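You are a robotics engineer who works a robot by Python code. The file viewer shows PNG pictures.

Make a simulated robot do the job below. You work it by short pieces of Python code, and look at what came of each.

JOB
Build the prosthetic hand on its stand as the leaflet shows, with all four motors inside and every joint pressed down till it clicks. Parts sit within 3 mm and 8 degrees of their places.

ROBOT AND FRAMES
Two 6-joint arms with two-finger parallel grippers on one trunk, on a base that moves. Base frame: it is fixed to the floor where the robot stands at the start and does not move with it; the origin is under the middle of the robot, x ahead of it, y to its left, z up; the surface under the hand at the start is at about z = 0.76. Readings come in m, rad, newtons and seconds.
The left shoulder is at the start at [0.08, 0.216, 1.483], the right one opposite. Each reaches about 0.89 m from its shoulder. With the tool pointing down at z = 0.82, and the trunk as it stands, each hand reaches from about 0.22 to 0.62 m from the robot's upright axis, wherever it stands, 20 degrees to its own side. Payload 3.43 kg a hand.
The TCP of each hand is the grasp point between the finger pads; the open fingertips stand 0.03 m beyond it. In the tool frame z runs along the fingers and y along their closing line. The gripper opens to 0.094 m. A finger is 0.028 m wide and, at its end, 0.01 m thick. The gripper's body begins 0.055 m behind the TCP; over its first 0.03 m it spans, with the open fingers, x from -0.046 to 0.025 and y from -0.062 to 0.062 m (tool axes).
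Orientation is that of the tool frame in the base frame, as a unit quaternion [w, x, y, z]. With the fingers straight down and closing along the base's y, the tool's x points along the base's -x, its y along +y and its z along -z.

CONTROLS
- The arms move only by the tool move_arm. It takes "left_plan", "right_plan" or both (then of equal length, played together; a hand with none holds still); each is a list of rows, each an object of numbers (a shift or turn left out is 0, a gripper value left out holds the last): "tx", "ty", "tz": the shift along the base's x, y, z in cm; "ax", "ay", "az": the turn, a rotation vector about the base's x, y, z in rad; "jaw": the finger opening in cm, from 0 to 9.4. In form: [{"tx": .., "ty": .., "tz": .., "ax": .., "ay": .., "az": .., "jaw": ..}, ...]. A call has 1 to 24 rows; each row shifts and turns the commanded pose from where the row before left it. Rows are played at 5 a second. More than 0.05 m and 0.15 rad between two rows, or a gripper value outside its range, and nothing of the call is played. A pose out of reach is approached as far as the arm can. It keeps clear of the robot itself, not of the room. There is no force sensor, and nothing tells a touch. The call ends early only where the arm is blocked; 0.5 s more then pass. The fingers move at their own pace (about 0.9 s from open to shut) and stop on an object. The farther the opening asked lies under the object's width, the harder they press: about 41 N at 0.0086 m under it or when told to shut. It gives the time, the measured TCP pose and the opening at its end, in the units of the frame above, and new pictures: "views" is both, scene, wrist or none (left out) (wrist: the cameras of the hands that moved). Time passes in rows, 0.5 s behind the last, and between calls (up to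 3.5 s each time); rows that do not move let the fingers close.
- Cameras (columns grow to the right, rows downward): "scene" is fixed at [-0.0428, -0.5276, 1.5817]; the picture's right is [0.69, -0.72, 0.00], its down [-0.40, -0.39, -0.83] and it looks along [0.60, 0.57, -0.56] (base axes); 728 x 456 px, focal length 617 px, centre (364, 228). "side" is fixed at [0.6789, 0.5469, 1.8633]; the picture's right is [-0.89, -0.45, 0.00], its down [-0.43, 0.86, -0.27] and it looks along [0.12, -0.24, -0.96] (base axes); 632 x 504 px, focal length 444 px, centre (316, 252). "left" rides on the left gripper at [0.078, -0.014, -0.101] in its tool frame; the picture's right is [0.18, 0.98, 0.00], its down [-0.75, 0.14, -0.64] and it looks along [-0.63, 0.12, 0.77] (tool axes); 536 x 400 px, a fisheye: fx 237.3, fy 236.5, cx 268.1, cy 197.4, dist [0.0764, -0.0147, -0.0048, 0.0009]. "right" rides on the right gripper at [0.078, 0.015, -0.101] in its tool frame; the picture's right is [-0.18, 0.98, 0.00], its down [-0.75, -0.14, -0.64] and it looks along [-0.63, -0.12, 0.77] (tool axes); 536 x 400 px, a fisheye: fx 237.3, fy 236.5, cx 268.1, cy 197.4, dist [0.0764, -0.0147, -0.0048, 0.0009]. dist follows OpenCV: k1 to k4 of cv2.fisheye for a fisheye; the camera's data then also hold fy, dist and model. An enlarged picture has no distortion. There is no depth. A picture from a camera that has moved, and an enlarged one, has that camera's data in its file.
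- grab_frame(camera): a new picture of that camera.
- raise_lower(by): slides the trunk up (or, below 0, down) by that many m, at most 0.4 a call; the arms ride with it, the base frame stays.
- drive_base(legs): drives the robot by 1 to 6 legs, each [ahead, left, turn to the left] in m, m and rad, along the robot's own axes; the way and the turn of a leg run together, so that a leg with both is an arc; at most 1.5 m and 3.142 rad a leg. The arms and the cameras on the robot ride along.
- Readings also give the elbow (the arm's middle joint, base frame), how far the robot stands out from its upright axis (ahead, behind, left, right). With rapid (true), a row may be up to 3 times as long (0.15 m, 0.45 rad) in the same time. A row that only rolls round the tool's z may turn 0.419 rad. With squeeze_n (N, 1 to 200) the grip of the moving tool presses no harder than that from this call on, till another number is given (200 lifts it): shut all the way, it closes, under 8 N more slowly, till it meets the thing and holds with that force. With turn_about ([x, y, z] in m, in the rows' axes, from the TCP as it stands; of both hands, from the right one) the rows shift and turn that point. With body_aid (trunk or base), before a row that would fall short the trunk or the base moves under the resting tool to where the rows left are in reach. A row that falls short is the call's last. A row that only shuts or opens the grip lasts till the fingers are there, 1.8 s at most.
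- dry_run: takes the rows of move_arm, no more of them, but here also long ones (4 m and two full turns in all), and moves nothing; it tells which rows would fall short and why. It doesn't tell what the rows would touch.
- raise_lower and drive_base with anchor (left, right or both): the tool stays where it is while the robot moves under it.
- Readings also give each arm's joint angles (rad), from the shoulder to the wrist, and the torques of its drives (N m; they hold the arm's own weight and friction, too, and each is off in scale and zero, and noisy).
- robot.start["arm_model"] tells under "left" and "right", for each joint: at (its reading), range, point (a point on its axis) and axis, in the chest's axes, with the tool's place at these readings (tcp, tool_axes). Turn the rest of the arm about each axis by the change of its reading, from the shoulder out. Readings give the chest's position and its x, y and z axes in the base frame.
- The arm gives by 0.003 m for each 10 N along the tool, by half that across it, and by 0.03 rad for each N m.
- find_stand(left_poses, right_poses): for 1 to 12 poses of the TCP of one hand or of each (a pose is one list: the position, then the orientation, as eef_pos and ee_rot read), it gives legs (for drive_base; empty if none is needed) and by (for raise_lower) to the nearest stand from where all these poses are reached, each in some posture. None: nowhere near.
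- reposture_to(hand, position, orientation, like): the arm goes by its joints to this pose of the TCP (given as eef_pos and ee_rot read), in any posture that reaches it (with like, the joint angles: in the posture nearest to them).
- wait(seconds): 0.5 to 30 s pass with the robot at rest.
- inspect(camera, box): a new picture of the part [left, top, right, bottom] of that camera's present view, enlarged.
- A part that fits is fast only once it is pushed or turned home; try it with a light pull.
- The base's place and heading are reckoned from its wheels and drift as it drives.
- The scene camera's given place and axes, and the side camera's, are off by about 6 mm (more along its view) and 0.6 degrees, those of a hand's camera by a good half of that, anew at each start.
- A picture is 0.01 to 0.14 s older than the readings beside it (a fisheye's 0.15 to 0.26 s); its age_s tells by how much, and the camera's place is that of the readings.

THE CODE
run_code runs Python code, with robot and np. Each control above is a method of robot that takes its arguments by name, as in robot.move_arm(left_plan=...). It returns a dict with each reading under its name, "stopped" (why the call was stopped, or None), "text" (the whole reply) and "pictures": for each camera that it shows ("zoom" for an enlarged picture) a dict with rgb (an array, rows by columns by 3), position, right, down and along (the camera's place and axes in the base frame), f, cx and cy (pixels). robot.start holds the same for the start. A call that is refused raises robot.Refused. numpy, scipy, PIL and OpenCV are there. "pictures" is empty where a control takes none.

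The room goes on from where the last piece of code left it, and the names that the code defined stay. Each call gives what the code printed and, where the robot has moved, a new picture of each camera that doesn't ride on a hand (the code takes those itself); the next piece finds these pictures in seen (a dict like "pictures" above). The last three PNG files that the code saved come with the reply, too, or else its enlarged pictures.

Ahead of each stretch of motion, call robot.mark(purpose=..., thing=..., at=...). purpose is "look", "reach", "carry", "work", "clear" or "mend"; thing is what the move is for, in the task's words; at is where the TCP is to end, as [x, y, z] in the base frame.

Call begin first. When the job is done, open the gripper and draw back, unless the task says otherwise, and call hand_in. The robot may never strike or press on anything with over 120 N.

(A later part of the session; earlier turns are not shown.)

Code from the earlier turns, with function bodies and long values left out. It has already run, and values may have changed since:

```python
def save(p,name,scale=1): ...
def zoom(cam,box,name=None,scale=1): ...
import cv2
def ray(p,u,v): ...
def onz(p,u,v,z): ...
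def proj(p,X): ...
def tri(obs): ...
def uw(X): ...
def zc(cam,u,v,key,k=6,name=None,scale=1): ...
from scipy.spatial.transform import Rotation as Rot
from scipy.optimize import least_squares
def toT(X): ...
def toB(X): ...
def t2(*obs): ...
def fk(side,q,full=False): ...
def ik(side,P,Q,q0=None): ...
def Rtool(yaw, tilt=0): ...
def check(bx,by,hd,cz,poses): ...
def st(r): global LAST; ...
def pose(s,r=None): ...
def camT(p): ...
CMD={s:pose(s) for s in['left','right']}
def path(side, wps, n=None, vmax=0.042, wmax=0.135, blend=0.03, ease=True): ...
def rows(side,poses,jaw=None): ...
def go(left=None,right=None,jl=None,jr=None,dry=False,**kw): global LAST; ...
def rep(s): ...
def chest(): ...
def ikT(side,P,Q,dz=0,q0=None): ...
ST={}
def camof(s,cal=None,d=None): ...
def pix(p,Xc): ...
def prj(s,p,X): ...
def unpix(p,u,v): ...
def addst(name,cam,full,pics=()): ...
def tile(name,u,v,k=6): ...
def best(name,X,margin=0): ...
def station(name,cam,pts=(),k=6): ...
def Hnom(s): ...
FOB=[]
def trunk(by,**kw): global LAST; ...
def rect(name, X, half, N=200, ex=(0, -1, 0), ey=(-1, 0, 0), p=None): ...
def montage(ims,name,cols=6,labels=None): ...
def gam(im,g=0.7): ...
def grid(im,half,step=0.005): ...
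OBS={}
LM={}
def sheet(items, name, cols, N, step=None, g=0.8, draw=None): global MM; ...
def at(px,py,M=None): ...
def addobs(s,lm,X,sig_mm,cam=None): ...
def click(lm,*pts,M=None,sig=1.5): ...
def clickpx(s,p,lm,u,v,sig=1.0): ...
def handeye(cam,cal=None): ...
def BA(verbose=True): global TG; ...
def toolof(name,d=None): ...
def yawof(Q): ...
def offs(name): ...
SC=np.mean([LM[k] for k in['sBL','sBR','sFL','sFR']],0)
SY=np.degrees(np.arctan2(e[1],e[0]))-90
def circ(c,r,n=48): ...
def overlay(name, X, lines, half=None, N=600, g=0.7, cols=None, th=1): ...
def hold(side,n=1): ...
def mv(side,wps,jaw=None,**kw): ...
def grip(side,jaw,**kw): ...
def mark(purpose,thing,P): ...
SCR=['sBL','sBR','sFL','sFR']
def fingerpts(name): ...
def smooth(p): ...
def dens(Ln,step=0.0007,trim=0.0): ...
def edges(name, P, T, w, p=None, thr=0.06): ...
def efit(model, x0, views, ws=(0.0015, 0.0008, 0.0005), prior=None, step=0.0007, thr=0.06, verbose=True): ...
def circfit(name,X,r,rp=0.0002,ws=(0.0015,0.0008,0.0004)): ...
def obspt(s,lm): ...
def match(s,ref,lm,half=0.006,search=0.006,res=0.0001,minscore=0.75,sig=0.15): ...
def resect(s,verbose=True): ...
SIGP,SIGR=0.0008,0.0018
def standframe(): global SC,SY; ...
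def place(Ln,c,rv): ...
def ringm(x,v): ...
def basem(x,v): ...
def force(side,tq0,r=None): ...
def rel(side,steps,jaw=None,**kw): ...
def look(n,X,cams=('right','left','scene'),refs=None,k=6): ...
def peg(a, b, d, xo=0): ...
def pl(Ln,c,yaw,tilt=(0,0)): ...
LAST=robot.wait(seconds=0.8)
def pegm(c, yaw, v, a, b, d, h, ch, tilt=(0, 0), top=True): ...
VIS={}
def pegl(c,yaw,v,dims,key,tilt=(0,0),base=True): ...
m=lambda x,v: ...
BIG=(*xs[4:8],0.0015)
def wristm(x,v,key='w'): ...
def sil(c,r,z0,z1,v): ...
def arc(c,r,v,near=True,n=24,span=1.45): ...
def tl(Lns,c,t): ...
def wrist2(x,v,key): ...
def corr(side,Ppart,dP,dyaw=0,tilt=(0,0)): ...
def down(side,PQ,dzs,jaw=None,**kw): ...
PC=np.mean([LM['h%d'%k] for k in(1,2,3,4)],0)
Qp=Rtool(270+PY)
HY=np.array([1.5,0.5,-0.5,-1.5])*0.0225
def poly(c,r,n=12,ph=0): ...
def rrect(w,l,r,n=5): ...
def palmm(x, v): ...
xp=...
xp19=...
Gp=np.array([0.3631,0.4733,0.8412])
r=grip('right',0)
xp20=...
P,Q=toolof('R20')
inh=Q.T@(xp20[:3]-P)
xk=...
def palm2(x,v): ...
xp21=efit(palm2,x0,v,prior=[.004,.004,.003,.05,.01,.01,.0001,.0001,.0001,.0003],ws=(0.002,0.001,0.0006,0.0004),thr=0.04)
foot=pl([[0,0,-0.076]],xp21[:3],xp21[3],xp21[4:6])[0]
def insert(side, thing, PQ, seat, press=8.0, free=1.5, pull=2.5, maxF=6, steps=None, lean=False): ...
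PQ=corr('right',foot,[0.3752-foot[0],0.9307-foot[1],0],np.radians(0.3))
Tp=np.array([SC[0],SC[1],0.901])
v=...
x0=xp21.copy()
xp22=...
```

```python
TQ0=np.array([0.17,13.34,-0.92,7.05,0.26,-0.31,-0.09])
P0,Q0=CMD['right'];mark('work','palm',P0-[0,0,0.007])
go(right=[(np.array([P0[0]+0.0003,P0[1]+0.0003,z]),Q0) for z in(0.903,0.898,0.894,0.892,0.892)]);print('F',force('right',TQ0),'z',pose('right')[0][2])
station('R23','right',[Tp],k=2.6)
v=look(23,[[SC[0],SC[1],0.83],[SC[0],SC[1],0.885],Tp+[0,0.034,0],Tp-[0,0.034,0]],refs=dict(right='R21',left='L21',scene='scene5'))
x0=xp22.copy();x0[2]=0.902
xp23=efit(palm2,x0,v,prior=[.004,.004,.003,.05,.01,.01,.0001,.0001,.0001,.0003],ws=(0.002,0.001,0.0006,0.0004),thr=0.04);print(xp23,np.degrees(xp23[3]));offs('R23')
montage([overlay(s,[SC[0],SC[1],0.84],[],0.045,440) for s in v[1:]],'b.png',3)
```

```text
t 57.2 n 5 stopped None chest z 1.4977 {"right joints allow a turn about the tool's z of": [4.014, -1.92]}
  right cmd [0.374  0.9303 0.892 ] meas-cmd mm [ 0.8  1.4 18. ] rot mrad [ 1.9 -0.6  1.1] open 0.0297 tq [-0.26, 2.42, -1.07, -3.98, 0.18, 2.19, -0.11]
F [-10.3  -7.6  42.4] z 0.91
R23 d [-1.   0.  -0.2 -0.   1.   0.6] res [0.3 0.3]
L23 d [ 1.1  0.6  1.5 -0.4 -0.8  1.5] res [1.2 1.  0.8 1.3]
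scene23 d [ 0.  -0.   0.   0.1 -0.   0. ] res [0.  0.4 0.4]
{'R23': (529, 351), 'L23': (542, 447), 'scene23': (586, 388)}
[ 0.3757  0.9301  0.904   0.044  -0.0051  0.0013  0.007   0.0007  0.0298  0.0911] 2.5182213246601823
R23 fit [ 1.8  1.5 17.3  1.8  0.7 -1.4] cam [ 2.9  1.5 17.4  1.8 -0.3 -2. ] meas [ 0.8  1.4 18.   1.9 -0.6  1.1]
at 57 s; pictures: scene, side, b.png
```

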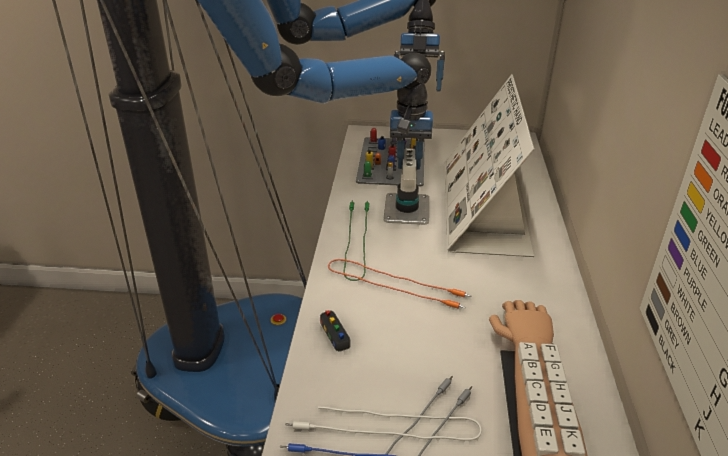

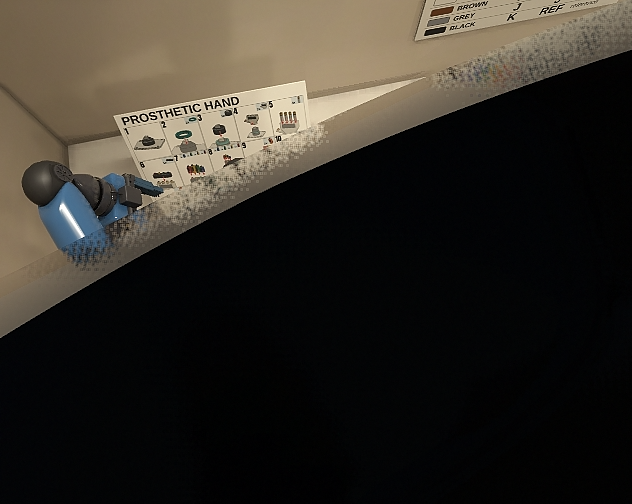

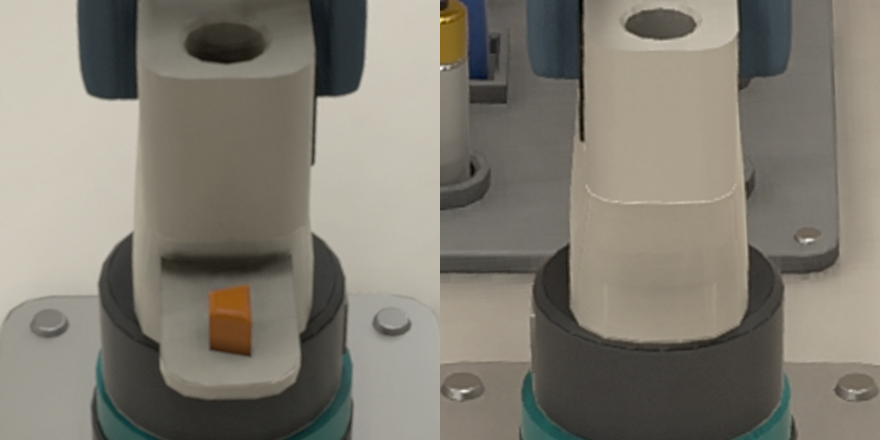

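```python
go(right=[(np.array([P0[0],P0[1],z]),Q0) for z in(0.900,0.907,0.9095,0.9095)]);print('F',force('right',TQ0),'z',pose('right')[0][2])
station('R24','right',[Tp],k=2.6)
v=look(24,[[SC[0],SC[1],0.825],[SC[0],SC[1],0.885],Tp+[0,0.034,0],Tp-[0,0.034,0]],refs=dict(right='R21',left='L21',scene='scene5'))
xp24=efit(palm2,xp23,v,prior=[.004,.004,.003,.05,.01,.01,.0001,.0001,.0001,.0003],ws=(0.001,0.0006,0.0004),thr=0.04);print(xp24,np.degrees(xp24[3]));offs('R24')
X=[SC[0],SC[1]-0.02,0.825]
Ls=[circ([0.3751,0.9308,0.8249],0.0242),circ([0.3751,0.9308,0.8234],0.0257),palm2(xp24,'scene24')[-1]]
montage([overlay('scene24',X,[],0.032,640,g=0.6),overlay('scene24',X,Ls,0.032,640,g=0.6,cols=[(255,0,0),(0,255,0),(0,0,255)])],'b.png',2)
X=[SC[0],SC[1]+0.02,0.825]
montage([overlay('L24',X,[],0.032,640,g=0.6),overlay('scene19',[SC[0],SC[1]-0.02,0.825],Ls,0.032,640,g=0.6)],'a.png',2)
```

```text
t 58.1 n 4 stopped None chest z 1.4979 {"right joints allow a turn about the tool's z of": [4.014, -1.92]}
  right cmd [0.3737 0.93   0.9095] meas-cmd mm [1.1 1.4 0.5] rot mrad [2.5 1.3 1.1] open 0.0297 tq [0.81, 13.25, -0.98, 6.59, -0.57, -0.2, -0.07]
F [-2.2  1.9  1.5] z 0.91
R24 d [-0.1  0.1  0.1  0.1  0.1  0.4] res [0.2 0.2]
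L24 d [ 0.5  0.1  1.2  0.2 -0.6 -0.2] res [1.1 1.1 0.9 1.9]
scene24 d [-0. -0.  0.  0.  0.  0.] res [0.3 0.  0.5 0.2]
{'R24': (535, 356), 'L24': (546, 492), 'scene24': (602, 445)}
[ 0.3755  0.9298  0.904   0.0425 -0.0034 -0.0013  0.007   0.0007  0.0297  0.0912] 2.4360830916357417
R24 fit [ 1.8  1.4 -0.4  4.9 -0.9 -1.2] cam [ 2.   1.3 -0.5  4.8 -1.  -1.6] meas [1.1 1.4 0.5 2.5 1.3 1.1]
at 58 s; pictures: scene, side, b.png, a.png
```

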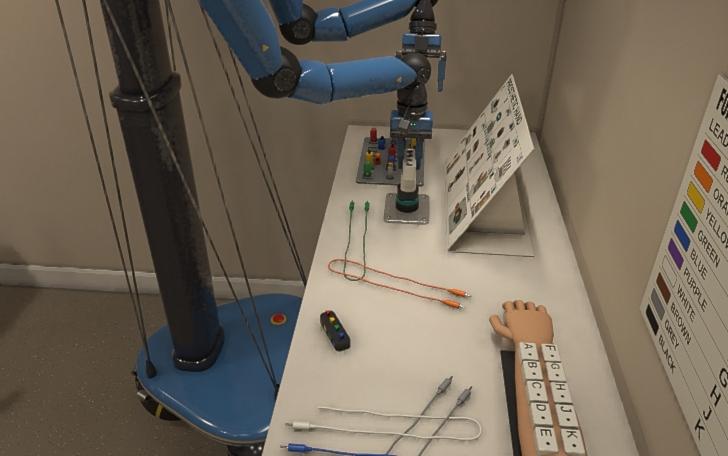

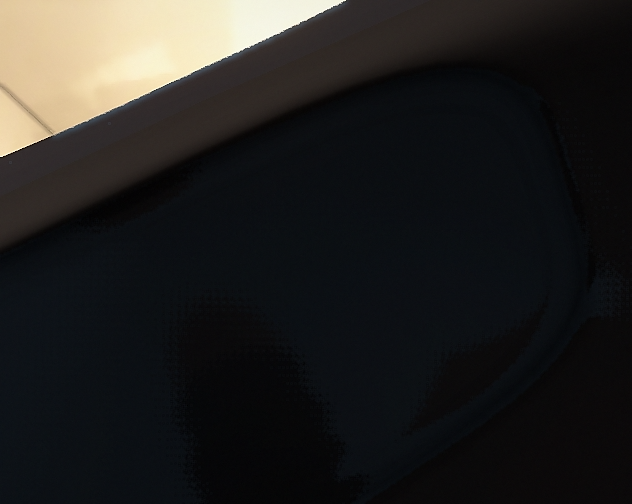

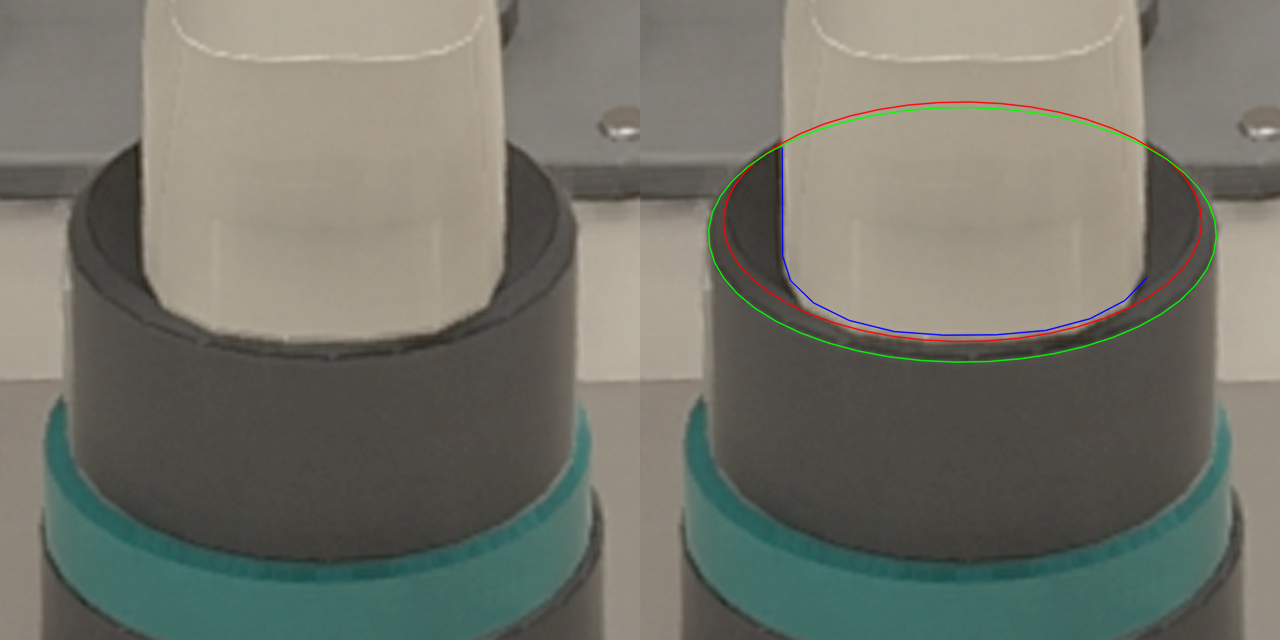

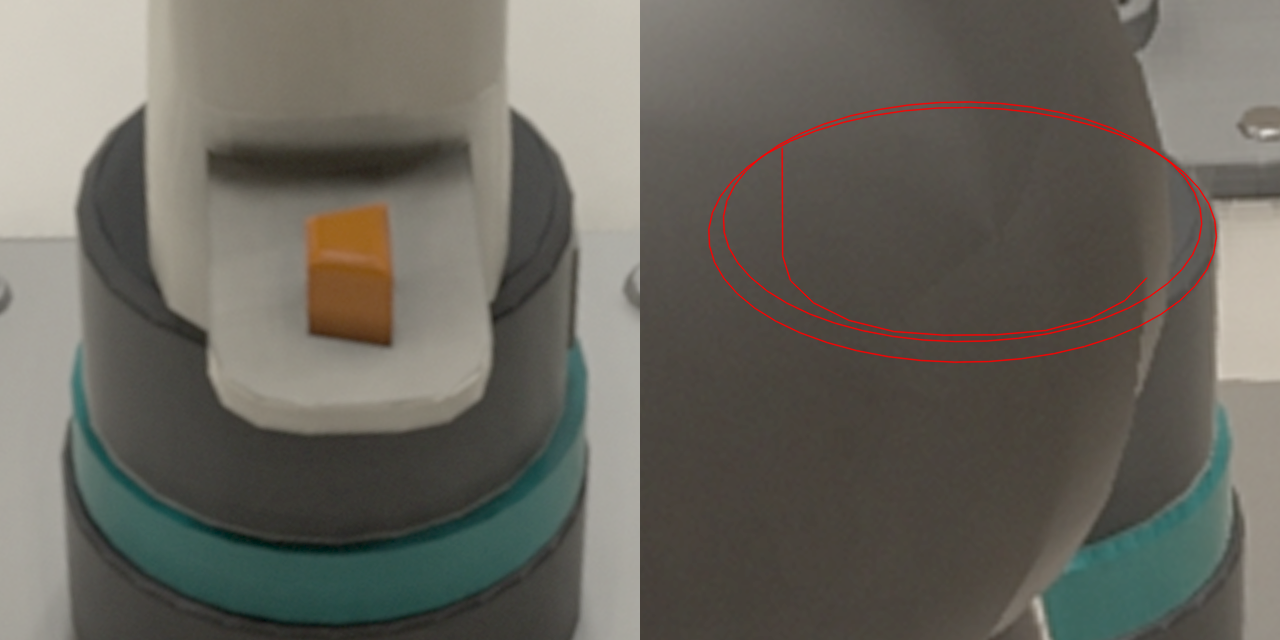

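```python
mark('work','palm',[P0[0],P0[1],0.913])
go(right=[(np.array([P0[0],P0[1],z]),Q0) for z in(0.912,0.9135,0.9135,0.9135)]);print('F',force('right',TQ0),'z',pose('right')[0][2])
station('R25','right',[Tp],k=2.6)
v=look(25,[[SC[0],SC[1],0.825],[SC[0],SC[1],0.885],Tp+[0,0.034,0],Tp-[0,0.034,0]],refs=dict(right='R21',left='L21',scene='scene5'))
xp25=efit(palm2,xp24,v,prior=[.004,.004,.003,.05,.01,.01,.0001,.0001,.0001,.0003],ws=(0.003,0.002,0.001,0.0006,0.0004),thr=0.04);print(xp25,np.degrees(xp25[3]));offs('R25')
X=[SC[0],SC[1]-0.02,0.825]
montage([overlay('scene24',X,[],0.032,500,g=0.6),overlay('scene25',X,[],0.032,500,g=0.6)],'b.png',2)
```

```text
t 59.0 n 4 stopped None chest z 1.4986 {"right joints allow a turn about the tool's z of": [4.014, -1.92]}
  right cmd [0.3737 0.93   0.9135] meas-cmd mm [ 1.   1.3 -3.5] rot mrad [4.4 0.6 1.1] open 0.0297 tq [0.82, 15.83, -0.94, 8.27, -0.51, -0.74, -0.08]
F [ 0.   3.3 -6.5] z 0.91
R25 d [-0.1  0.1  0.1  0.1  0.1  0.4] res [0.2 0.2]
L25 d [ 0.1  0.7  1.4  0.1  0.5 -1.2] res [1.8 0.8 0.7 2. ]
scene25 d [-0. -0.  0.  0.  0.  0.] res [0.3 0.1 0.5 0.2]
{'R25': (532, 354), 'L25': (532, 482), 'scene25': (592, 446)}
[ 0.3754  0.9298  0.9038  0.042  -0.0025 -0.0018  0.0071  0.0007  0.0297  0.0911] 2.4065467606784923
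R25 fit [ 1.7  1.4 -4.4  5.6 -1.4 -1.3] cam [ 1.8  1.3 -4.6  5.5 -1.5 -1.7] meas [ 1.   1.3 -3.5  4.4  0.6  1.1]
at 59 s; pictures: scene, side, b.png
```

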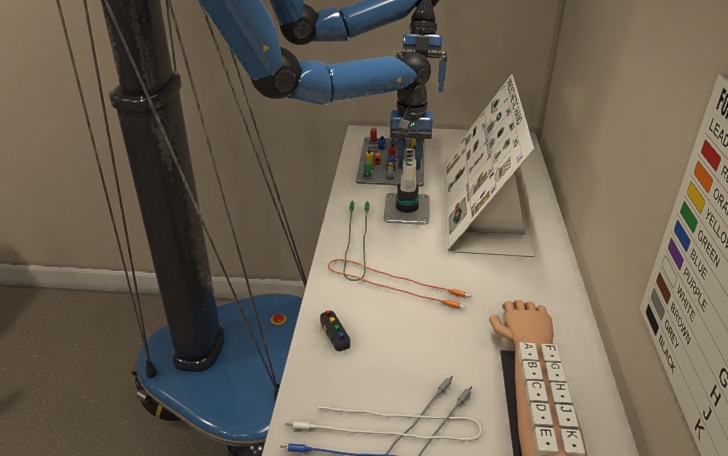

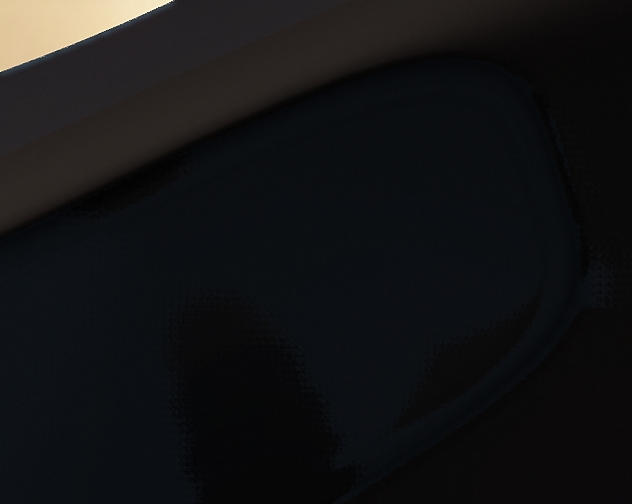

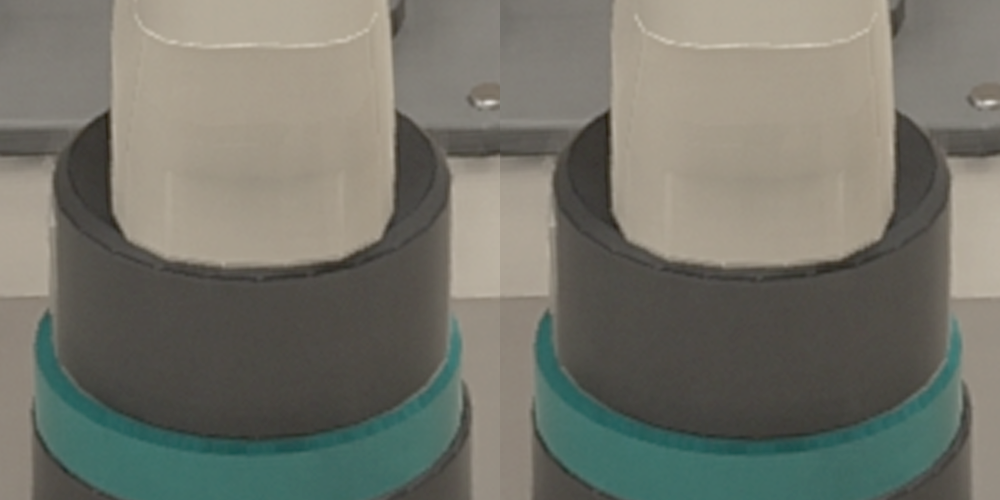

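```python
POSE={'side0':xp,'scene1':xp,'R2':xp,'R3':xp,'scene21':xp21,'scene24':xp24}
def footm(x,v):
    q=POSE[v];F=rrect(x[0],x[1],x[2],4);F=pl(F-[0,0,x[3]],q[:3],q[3],q[4:6]);c=camof(v)[0];ctr=F[:-1].mean(0);Ls=[]
    for i in range(len(F)-1):
        e=F[i+1]-F[i];n=np.array([e[1],-e[0],0]);n*=np.sign(n@(F[i]-ctr));n/=np.linalg.norm(n);w=(c-F[i])*[1,1,0];w/=np.linalg.norm(w)
        if VIS.setdefault(('foot',v,i),n@w>0.3): Ls.append(F[i:i+2])
    return Ls
for h0,l0 in[(0.076,0.054),(0.078,0.050)]:
    xf=efit(footm,[0.036,l0,0.014,h0],list(POSE),prior=[.003,.005,.005,.005],ws=(0.0012,0.0008,0.0005),thr=0.04);print(xf)
montage([overlay(s,POSE[s][:3]-[0,0,0.076],footm(xf,s),0.034,440,g=0.9) for s in POSE],'a.png',3)
print(LM['ring'])
```

```text
{'side0': (85, 81), 'scene1': (89, 88), 'R2': (88, 84), 'R3': (45, 45), 'scene21': (54, 54), 'scene24': (54, 54)}
[0.0366 0.0516 0.0135 0.0773]
{'side0': (85, 82), 'scene1': (88, 87), 'R2': (87, 83), 'R3': (45, 45), 'scene21': (53, 53), 'scene24': (53, 53)}
[0.0366 0.0516 0.0135 0.0773]
[0.3604 0.3411 0.7673]
at 59 s; pictures: a.png
```

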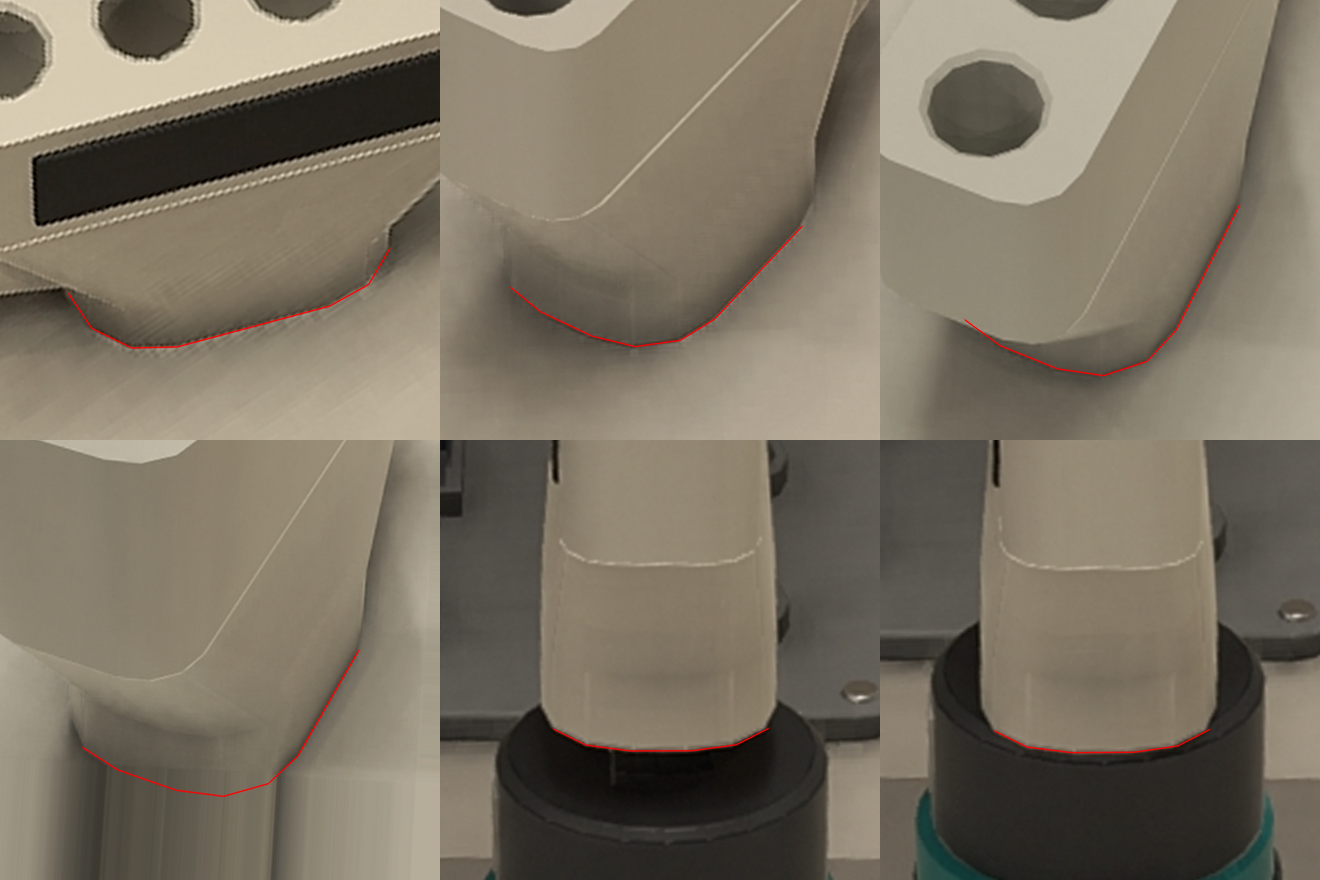

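```python
BAR=np.array([0.2655,0.4765,0.779])
P0,Q0=CMD['right'];mark('clear','palm',P0+[0,0,0.04])
go(right=[(P0-[0,0,0.0035],Q0)],jr=4.8)
if LAST['right_opening']<0.044: grip('right',4.8)
LY=91.6
Hm=np.array([LM['m2'][0]-0.001,LM['m2'][1]-0.0015,0.862])
pr=lambda n:path('right',[(P0+[0,0,0.04],None),([0.29,0.56,0.93],Rtool(295)),([BAR[0]-0.002,BAR[1]-0.001,0.84],Rtool(301))],blend=0.035,n=n)
pl_=lambda n:path('left',[([Hm[0],Hm[1]+0.01,0.91],Rtool(LY)),(Hm,None)],n=n)
n=len(pr(None));print(n,len(pl_(None)),ikT('right',[BAR[0],BAR[1],0.795],Rtool(301)))
a,b=pl_(n),pr(n);a+=[a[-1]];b+=[b[-1]]
t=robot.dry_run(left_plan=rows('left',a),right_plan=rows('right',b))['text'];print(t)
if 'every row' in t:
    mark('reach','motor',Hm-[0,0,0.03])
    go(a,b,jl=3.2,jr=4.8)
    station('L26','left',[LM['m2'],LM['m2']-[0,0,0.03],LM['m1'],LM['m3'],LM['tBR'],LM['sBL'],LM['sFL']]);station('L26','left',fingerpts('L26'))
    station('R26','right',[BAR],k=2.8);station('scene26','scene',[[SC[0],SC[1],0.79],[SC[0],SC[1],0.88],[0.32,1.18,0.79],BAR])
    save(ST['L26']['full'],'a.png',1.6)
    montage([overlay('R19',xp19[:3]+Rot.from_euler('z',xp19[3]).apply([0,HY[3],-0.005]),[pl(poly([0,HY[3],-d],0.0072),xp19[:3],xp19[3]) for d in(0.03,0.036,0.042)],0.012,500,g=0.7,cols=[(255,0,0),(0,255,0),(0,0,255)])]+[overlay(s,LM['m2']-[0,0,0.024],[circ(LM['m2']-[0,0,d],0.006) for d in(0.003,0.015,0.049)],0.03,500) for s in['L26','scene1']],'b.png',3)
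```

```text
t 59.8 n 1 stopped None chest z 1.4974 {"right joints allow a turn about the tool's z of": [3.84, -1.92]}
  right cmd [0.3737 0.93   0.91  ] meas-cmd mm [ 1.   1.2 -0.5] rot mrad [-2.5 -1.3  3. ] open 0.0477 tq [-0.8, 13.32, -1.01, 5.86, 0.07, -0.32, -0.03]
15 7 (array([ 0.62, -0.  ,  1.25, -0.  , -1.25, -2.71]), np.float64(0.0))
every row is in reach
t 63.5 n 16 stopped None chest z 1.4974 {"left joints allow a turn about the tool's z of": [1.396, -4.363], "right joints allow a turn about the tool's z of": [5.585, -0.175]}
  left cmd [0.3805 1.0745 0.862 ] meas-cmd mm [ 1.5 -0.6 -0.8] rot mrad [ 1.9 -0.6 -3.6] open 0.0323 tq [-0.43, 13.93, -2.11, 7.5, -0.09, 0.12, -0.23]
  right cmd [0.2635 0.4755 0.84  ] meas-cmd mm [0.4 2.  0.7] rot mrad [ 1.9 -2.1  6.3] open 0.0477 tq [-0.7, 6.14, -1.03, 6.32, 0.11, -0.13, 0.0]
at 63 s; pictures: scene, side, a.png, b.png
```

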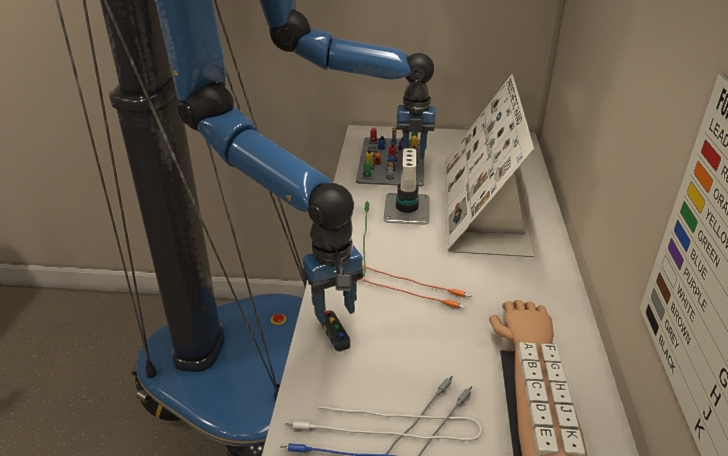

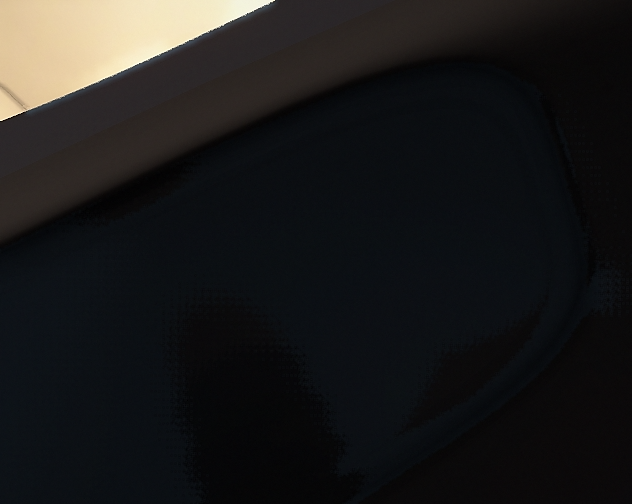

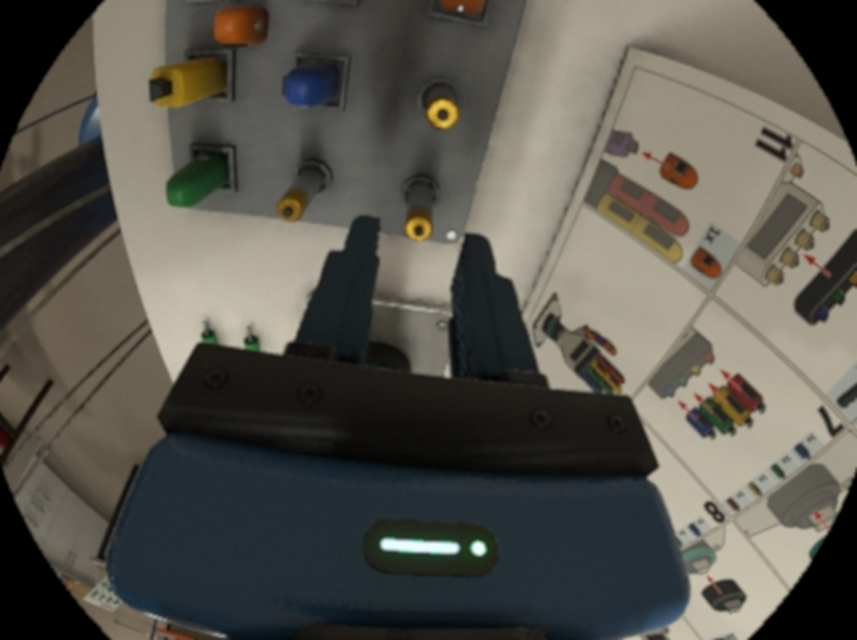

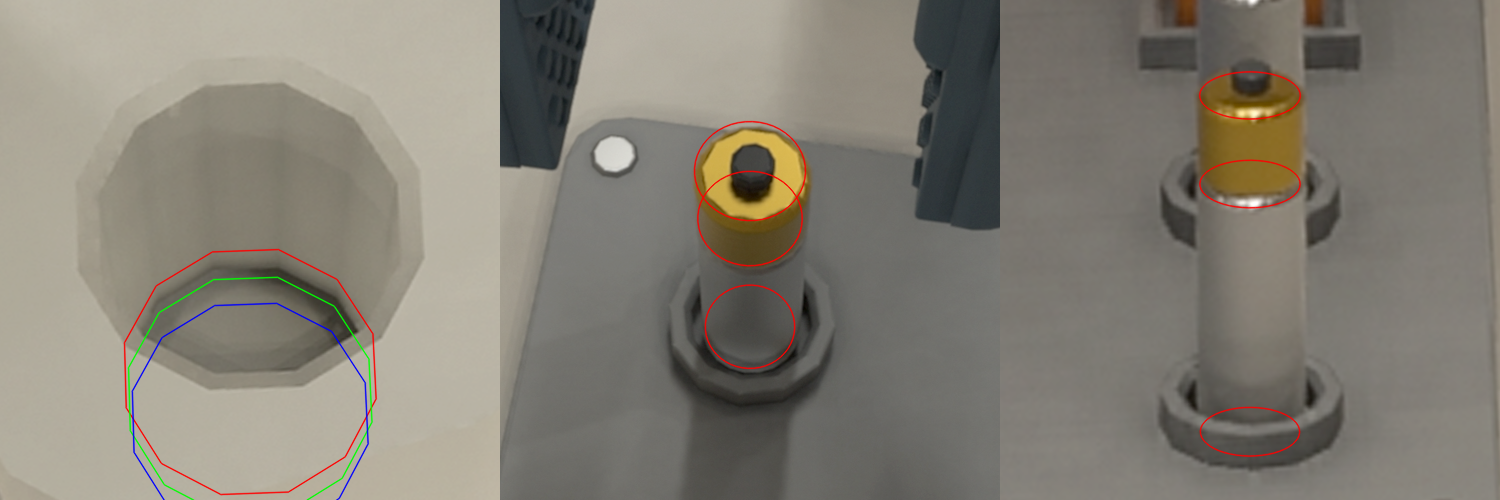

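```python
def motorm(x,v,bottom=True):
    # x: centre of cap top, tilt x, tilt y, radius, length
    c=np.array(x[:3]);r=x[5]
    Ls=sil(c,r,c[2]-x[6]+(0.001 if bottom else 0.009),c[2]-0.002,v)+[arc(c-[0,0,0.0006],r-0.0005,v,False,span=1.3)]
    if v[0] in'LR': Ls+=[arc(c+[0,0,0.003],0.002,v,False,span=1.3),arc(c,0.0022,v,True,span=1.3)]
    if bottom: Ls.append(arc(c-[0,0,x[6]],r-0.0003,v,span=1.2))
    return tl(Ls,c,x[3:5])
xm=efit(lambda x,v:motorm(x,v,False),[*(LM['m2']-[0,0,0.003]),0,0,0.0064,0.046],['side0','scene1','L2','L3'],prior=[.002,.002,.002,.001,.001,.001,.0001],ws=(0.001,0.0006,0.0004));print(xm)
xm26=efit(lambda x,v:motorm(x,v,False),xm,['L26'],prior=[.003,.003,.0005,.001,.001,.0002,.0001],ws=(0.002,0.001,0.0006,0.0004));print(xm26);offs('L26')
sheet([('L26',LM[k],0.007) for k in['tBR','m1','m2','m3','sBL']],'a.png',5,220,step=0.0035)
pa,pb=ST['L26']['pics'][-2:]
montage([pa['rgb'],pb['rgb'],cv2.resize(overlay('L26',xm26[:3]-[0,0,0.015],motorm(xm26,'L26',False),0.022,536),(536,536))],'b.png',3)
```

```text
{'side0': (123, 113), 'scene1': (123, 119), 'L2': (169, 167), 'L3': (169, 164)}
[ 0.3816  1.0757  0.8117  0.0002 -0.0009  0.0064  0.046 ]
{'L26': (168, 136)}
[ 0.3792  1.0877  0.8331  0.0001 -0.0011  0.0055  0.046 ]
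L26 fit [ 0.3  1.2  0.1  0.2 -1.9  0.1] cam [ 0.3  1.2  0.1  0.2 -1.9  0.1] meas [ 1.5 -0.6 -0.8  1.9 -0.6 -3.6]
at 63 s; pictures: a.png, b.png
```

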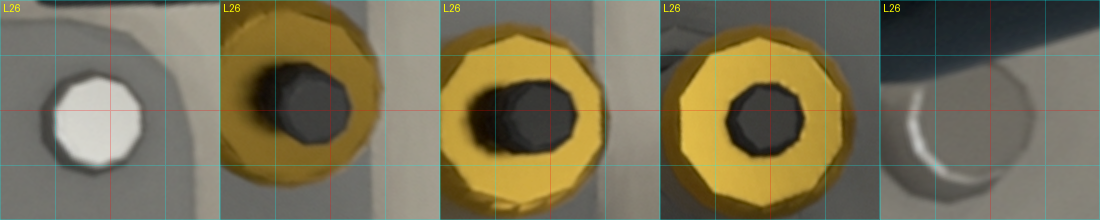

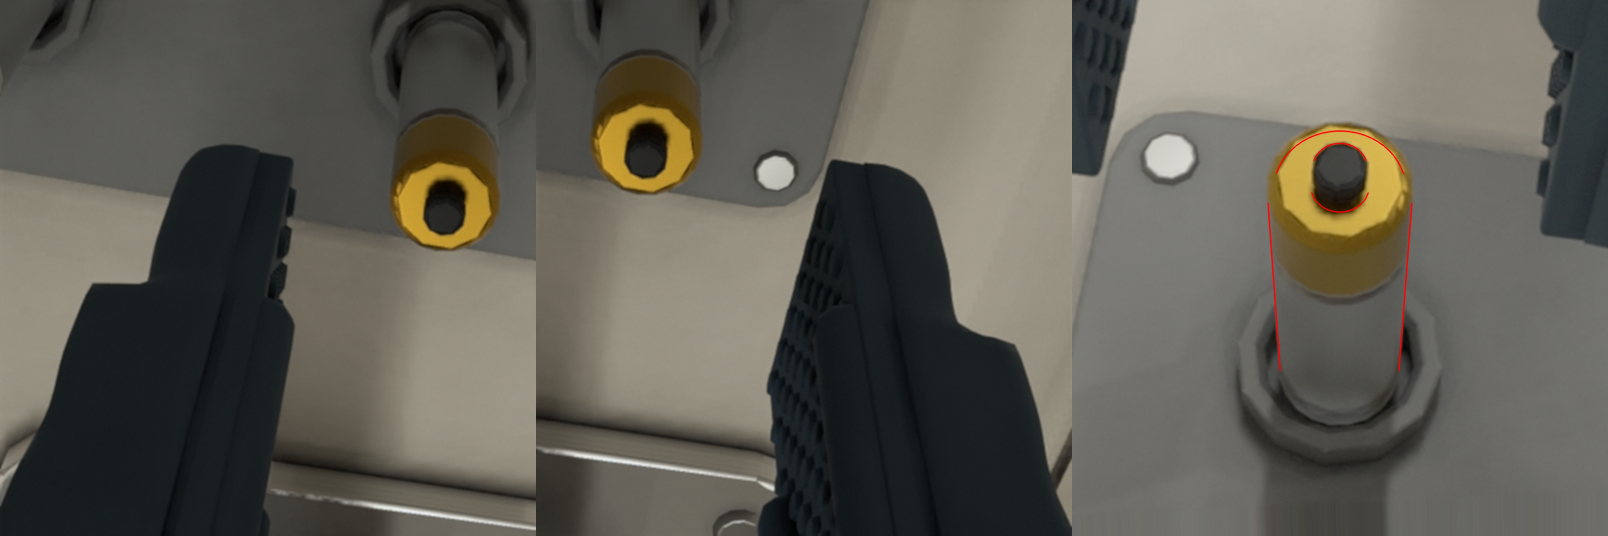

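```python
def efit(model,x0,views,ws=(0.0015,0.0008,0.0005),prior=None,step=0.0007,thr=0.06,verbose=True):
    x00=np.array(x0,float);prior=np.array(prior,float);fr=prior>0
    def full(y): x=x00.copy();x[fr]=y;return x
    def pts(x,v,cnt=None):
        Ps=[];Ts=[];cn=[]
        for k,Ln in enumerate(model(x,v)):
            Ln=np.array(Ln);a=Ln[:-1];d=Ln[1:]-a;l=np.linalg.norm(d,axis=1)+1e-12
            if cnt is None:
                n=np.maximum(1,np.round(l/step).astype(int));cn.append((np.repeat(np.arange(len(a)),n),np.concatenate([(np.arange(m)+0.5)/m for m in n])))
            seg,t=(cn if cnt is None else cnt)[k]
            Ps.append(a[seg]+d[seg]*t[:,None]);Ts.append((d/l[:,None])[seg])
        return np.concatenate(Ps),np.concatenate(Ts),cn
    y=x00[fr]
    for w in ws:
        E={};CN={}
        for v in views:
            P,T,CN[v]=pts(full(y),v);E[v]=edges(v,P,T,w,thr=thr)
        def f(y,split=False):
            res={}
            for v in views:
                P=pts(full(y),v,CN[v])[0]
                res[v]=np.concatenate([((prj(v,q,P[idx])-uv)*nr).sum(1)/np.hypot(0.6,sc_*0.00012) for q,idx,uv,nr,sc_ in E[v]]+[np.zeros(0)])
            if split: return res
            e=np.concatenate(list(res.values()));k=max(1.2,w/0.0006)
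            return np.r_[0.35*np.sign(e)*k*np.sqrt(np.log1p((e/k)**2)),(y-x00[fr])/prior[fr]]
        y=least_squares(f,y,x_scale=0.001,max_nfev=20).x
    r_=f(y,True)
    if verbose: print({v:(len(e),int((abs(e)<1.5).sum())) for v,e in r_.items()})
    return full(y)
def eresect(s,lines,ws=(0.0025,0.0012,0.0006,0.0004),thr=0.05,verbose=True,step=0.001):
    # refine a view's pose on known static edges (and its screw sightings)
    o=[(LM[l],)+OBS[(s,l)] for(s2,l) in OBS if s2==s];k0=1 if ST[s]['cam'] in('left','right') else 0.3
    PT=[dens(Ln,step) for Ln in lines];P=np.concatenate([a for a,b in PT]);T=np.concatenate([b for a,b in PT])
    for w in ws:
        E=edges(s,P,T,w,thr=thr)
        def f(d,raw=False):
            ST[s]['d']=d;e=np.concatenate([((prj(s,q,P[idx])-uv)*nr).sum(1)/np.hypot(0.6,sc_*0.00012) for q,idx,uv,nr,sc_ in E]+[np.zeros(0)])
            if raw: return e
            k=max(1.2,w/0.0006);c,Rc=camof(s);ro=[(((X-c)@Rc)/np.linalg.norm(X-c)-dr)/sg*0.7 for X,dr,sg in o]
            return np.concatenate([0.35*np.sign(e)*k*np.sqrt(np.log1p((e/k)**2)),d/(k0*np.r_[[SIGP]*3,[SIGR]*3])]+ro)
        d=least_squares(f,ST[s]['d'].copy(),x_scale=0.001,max_nfev=15).x;e=f(d,True)
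    if verbose: print(s,'d',np.round(d*1000,1),len(e),int((abs(e)<1.5).sum()))
click('tBR',(97,120),sig=2);click('m1',(317,110),sig=3);click('m2',(545,116),sig=3);click('m3',(765,119),sig=3);click('sBL',(978,117),sig=4)
for p,u,v_,sy,sx in[(pa,293,157,-1,1),(pb,295,160,1,1),(pb,232,388,1,-1)]: FOB.append(('left',unpix(p,u,v_),0.0323,sy,sx))
KEEP={'side0','scene1','R1','R2','R3','R5','R15','L1','L2','L3','L5','L26','L21','R21'}
ALLOBS=dict(OBS);old={k:v.copy() for k,v in LM.items()}
OBS={k:v for k,v in ALLOBS.items() if k[0] in KEEP};BA();OBS=ALLOBS
standframe();print(SC,SY,'shift of stand',np.mean([LM[k]-old[k] for k in SCR],0))
for s in {k[0] for k in OBS}-KEEP: resect(s,False)
xm26=efit(lambda x,v:motorm(x,v,False),[*(LM['m2']-[0,0,0.003]),0,0,0.0064,0.046],['L26'],prior=[.003,.003,0,0,0,.0002,0],ws=(0.002,0.001,0.0006,0.0004));print(xm26);offs('L26')
```

```text
cost 46.7 n 466
left [ 3.9  2.1 -2.4  0.8  6.  -2.2] +- [0.3 0.7 0.8 1.6 1.5 1.6]
right [-2.  -2.6 13.2  2.7  1.  -1.4] +- [0.3 0.7 0.8 1.9 1.6 1.4]
scene [ 30.6   4.6   0.3  -3.  -25.1 -22.4] +- [3.3 2.7 2.9 1.8 2.4 3.2]
side [  9.4   1.1   2.8   2.1  -6.8 -18.6] +- [4.3 4.1 2.  3.7 3.5 1.2]
TG [ -0.1  13.9   0.7  29.4  24.9  38.7  21.3 -64.1]
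L1 [ 0.8 -0.3  0.1 -0.3 -1.3  0.8] {'m2': 0.51}
L2 [ 0.2  0.3 -0.5  2.1 -0.2  0.7] {'sBL': 0.38, 'sBR': 0.38, 'm3': 0.45}
L21 [ 0.6  0.5  1.5 -0.5 -0.6 -0.1] {}
L26 [ 0.3 -0.4  0.  -0.3 -0.3 -0.3] {}
L3 [-0.9 -0.8 -1.   0.5  1.2  0.5] {'tBR': 0.37}
L5 [ 1.3 -0.2 -0.4 -0.  -1.9  0.2] {}
R1 [-0.   0.9  0.8  0.7  0.5  0.7] {'ring': 0.47}
R15 [-0.6  0.  -0.1 -0.2  0.1  0.2] {}
R2 [-0.1  0.6  0.3  1.2  0.5 -0.5] {}
R21 [-0.1  0.  -0.2  0.   0.2  0.6] {}
R3 [-0.4 -0.6 -0.7 -1.   0.1  0.7] {}
R5 [-1.1 -0.   0.4  0.4  0.7  0.1] {}
scene1 [ 0. -0. -0. -0. -0.  0.] {'sFL': 0.42, 'tBR': 0.36}
side0 [-0. -0. -0.  0. -0.  0.] {'sFR': 0.39, 'tBR': 0.4}
tool [0.7 0.8 0.5 2.6 0.5 1.5 0.5 1.1 0.9 3.6 0.3 0.5 1.7 0.4 0.2 0.3 0.3 0.5 0.3 0.2 1. ]
h1 [0.3821 0.5028 0.8363] [0.6 0.7 1.1]
h2 [0.3705 0.4833 0.8363] [0.6 0.7 1.1]
h3 [0.3592 0.4641 0.8362] [0.6 0.7 1.1]
h4 [0.3478 0.4446 0.836 ] [0.6 0.7 1.1]
m1 [0.3216 1.0745 0.8142] [0.5 0.5 1. ]
m2 [0.3815 1.0759 0.8143] [0.4 0.5 0.9]
m3 [0.3801 1.1287 0.8143] [0.4 0.5 1. ]
m4 [0.3163 1.284  0.8148] [0.7 1.1 1.4]
ring [0.3605 0.3411 0.7682] [0.6 0.8 1.3]
sBL [0.4165 0.9843 0.7695] [0.4 0.4 0.9]
sBR [0.4192 0.8792 0.7694] [0.4 0.4 0.9]
sFL [0.3315 0.9821 0.7694] [0.4 0.4 0.9]
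sFR [0.3344 0.8771 0.7692] [0.4 0.5 0.9]
tBL [0.3988 1.3093 0.7675] [0.7 1.4 1.4]
tBR [0.4051 1.0537 0.7664] [0.4 0.4 0.9]
tFL [0.2328 1.3051 0.7671] [0.8 1.3 1.6]
tFR [0.2392 1.0493 0.7665] [0.6 0.7 1.3]
wFL [0.573  0.6794 0.783 ] [1.5 0.7 3.4]
wFR [0.581  0.6604 0.7865] [0.6 0.6 1.3]
wTop [0.5831 0.6739 0.7845] [0.6 0.6 1.3]
[0.3754 0.9307 0.7694] 1.5427275445190105 shift of stand [-0.0001 -0.      0.0001]
{'L26': (158, 123)}
[0.3815 1.0761 0.8113 0.     0.     0.0064 0.046 ]
L26 fit [ 0.7  0.8  0.2 -0.1 -2.2 -0.2] cam [ 0.3  1.2  0.1  0.2 -1.9  0.1] meas [ 1.5 -0.6 -0.8  1.9 -0.6 -3.6]
at 63 s; pictures: none, as the robot has not moved
```

```python
PALM=xp24.copy();PALM[6:]=[0.0072,0.001,0.030,0.092]
def hole(k): return pl([[0,HY[k],0]],PALM[:3],PALM[3],PALM[4:6])[0]
OFF={'left':np.array([0.0008,0.0008,0.0]),'right':np.array([0.0018,0.0012,-0.0005])}
def inhand(s,X):
    P,Q=toolof(s);return Q.T@(np.array(X)-P)
def checked(side,p):
    t=robot.dry_run(**{side+'_plan':rows(side,p)})['text']
    if 'every row' not in t: raise RuntimeError(t)
    return p
def motor_pick_carry(n,top,k):
    G=np.array(top)+[0,0,0.0194]-OFF['left'];mark('reach','motor',G)
    mv('left',[(G,Rtool(LY))],vmax=0.015);r=grip('left',0)
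    s='L%d'%n;station(s,'left',[np.array(top)-[0,0,0.015]],k=4.5)
    x=efit(lambda x,v:motorm(x,v,False),[*top,0,0,0.0064,0.046],[s],prior=[.003,.003,0,0.01,0.01,0,0],ws=(0.002,0.001,0.0006,0.0004));ih=inhand(s,x[:3]);print(x,'in hand',ih)
    assert 0.009<r['left_opening']<0.014
    Q=Rtool(92.4);H=hole(k)+[0,0,0.0505]-Q@ih-OFF['left'];mark('carry','motor',H-[0,0,0.038])
    p=path('left',[([G[0],G[1],0.905],None),([H[0],1.03,0.99],Q),(H+[0,0.004,0.010],None),(H,None)],blend=0.025);p+=[p[-1]]
    go(left=checked('left',p))
    return ih
def motor_hover(n,k,ih,show=True):
    s,sc_='L%d'%n,'scene%d'%n;Hh=hole(k)
    station(s,'left',[Hh+[0,0,0.004],Hh+[0,0,0.035],hole(0),hole(1),LM['sBL'],LM['sFL']]);station(sc_,'scene',[Hh+[0,0,0.015],[SC[0],SC[1],0.78]])
    [match(sc_,'scene5',l,minscore=0.8) for l in SCR];resect(sc_,False)
    [match(s,'L21',l,minscore=0.8) for l in('sBL','sFL')]
    Ls=palmm(PALM,s);eresect(s,Ls[:k+1]+Ls[4:])
    P,Q=toolof(s);x=efit(motorm,[*(P+Q@ih),0,0,0.0064,0.046],[s,sc_],prior=[.002,.002,.002,0.02,0.02,0,0.0005],ws=(0.0015,0.001,0.0006,0.0004))
    b=tl([[x[:3]-[0,0,x[6]]]],x[:3],x[3:5])[0][0];print(x,'bottom-hole mm',np.round((b-Hh)*1000,1),'in hand',inhand(s,x[:3]));offs(s)
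    if show: montage([overlay(v,Hh+[0,0,0.02],motorm(x,v)+Ls,0.036,520,g=0.9) for v in(s,sc_)],'b.png',3)
    return x,b
ih=motor_pick_carry(27,xm26[:3],3)
xm,bm=motor_hover(28,3,ih);save(ST['L28']['full'],'a.png',1.4)
```

```text
t 64.6 n 4 stopped None chest z 1.4974 {"left joints allow a turn about the tool's z of": [1.396, -4.363]}
  left cmd [0.3807 1.0753 0.8307] meas-cmd mm [ 1.3  0.7 -0.9] rot mrad [ 1.9 -0.6 -3.6] open 0.0323 tq [-0.64, 13.17, -2.06, 8.01, -0.14, 0.03, -0.2]
t 65.6 n 1 stopped None chest z 1.4974 {"left joints allow a turn about the tool's z of": [1.396, -4.363]}
  left cmd [0.3807 1.0753 0.8307] meas-cmd mm [ 0.4  1.1 -1.5] rot mrad [ 1.9 -0.6 -3.6] open 0.0113 tq [-0.5, 13.53, -1.95, 7.62, -0.14, 0.09, -0.2]
{'L27': (153, 96)}
[ 0.3817  1.0766  0.8113  0.0002 -0.0095  0.0064  0.046 ] in hand [-0.0003  0.0007  0.0185]
t 68.3 n 11 stopped None chest z 1.4974 {"left joints allow a turn about the tool's z of": [1.92, -4.014]}
  left cmd [0.3754 0.8955 0.9731] meas-cmd mm [-0.7  0.3  0.7] rot mrad [ 1.9 -0.6 -0.5] open 0.0113 tq [-0.92, 16.28, -1.91, 8.12, -0.15, 0.02, -0.24]
L28 d [ 0.7 -1.2  0.2 -1.4 -0.6 -0.6] 397 381
{'L28': (161, 131), 'scene28': (166, 111)}
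[ 0.3754  0.8951  0.9555 -0.0009 -0.0048  0.0064  0.0461] bottom-hole mm [-1.2 -1.   5.3] in hand [-0.0001  0.      0.0179]
L28 fit [-0.  -0.4  0.3  0.7 -2.3  2.8] cam [-0.7  0.9 -0.   2.1 -1.7  3.3] meas [-0.7  0.3  0.7  1.9 -0.6 -0.5]
at 68 s; pictures: scene, side, b.png, a.png
```

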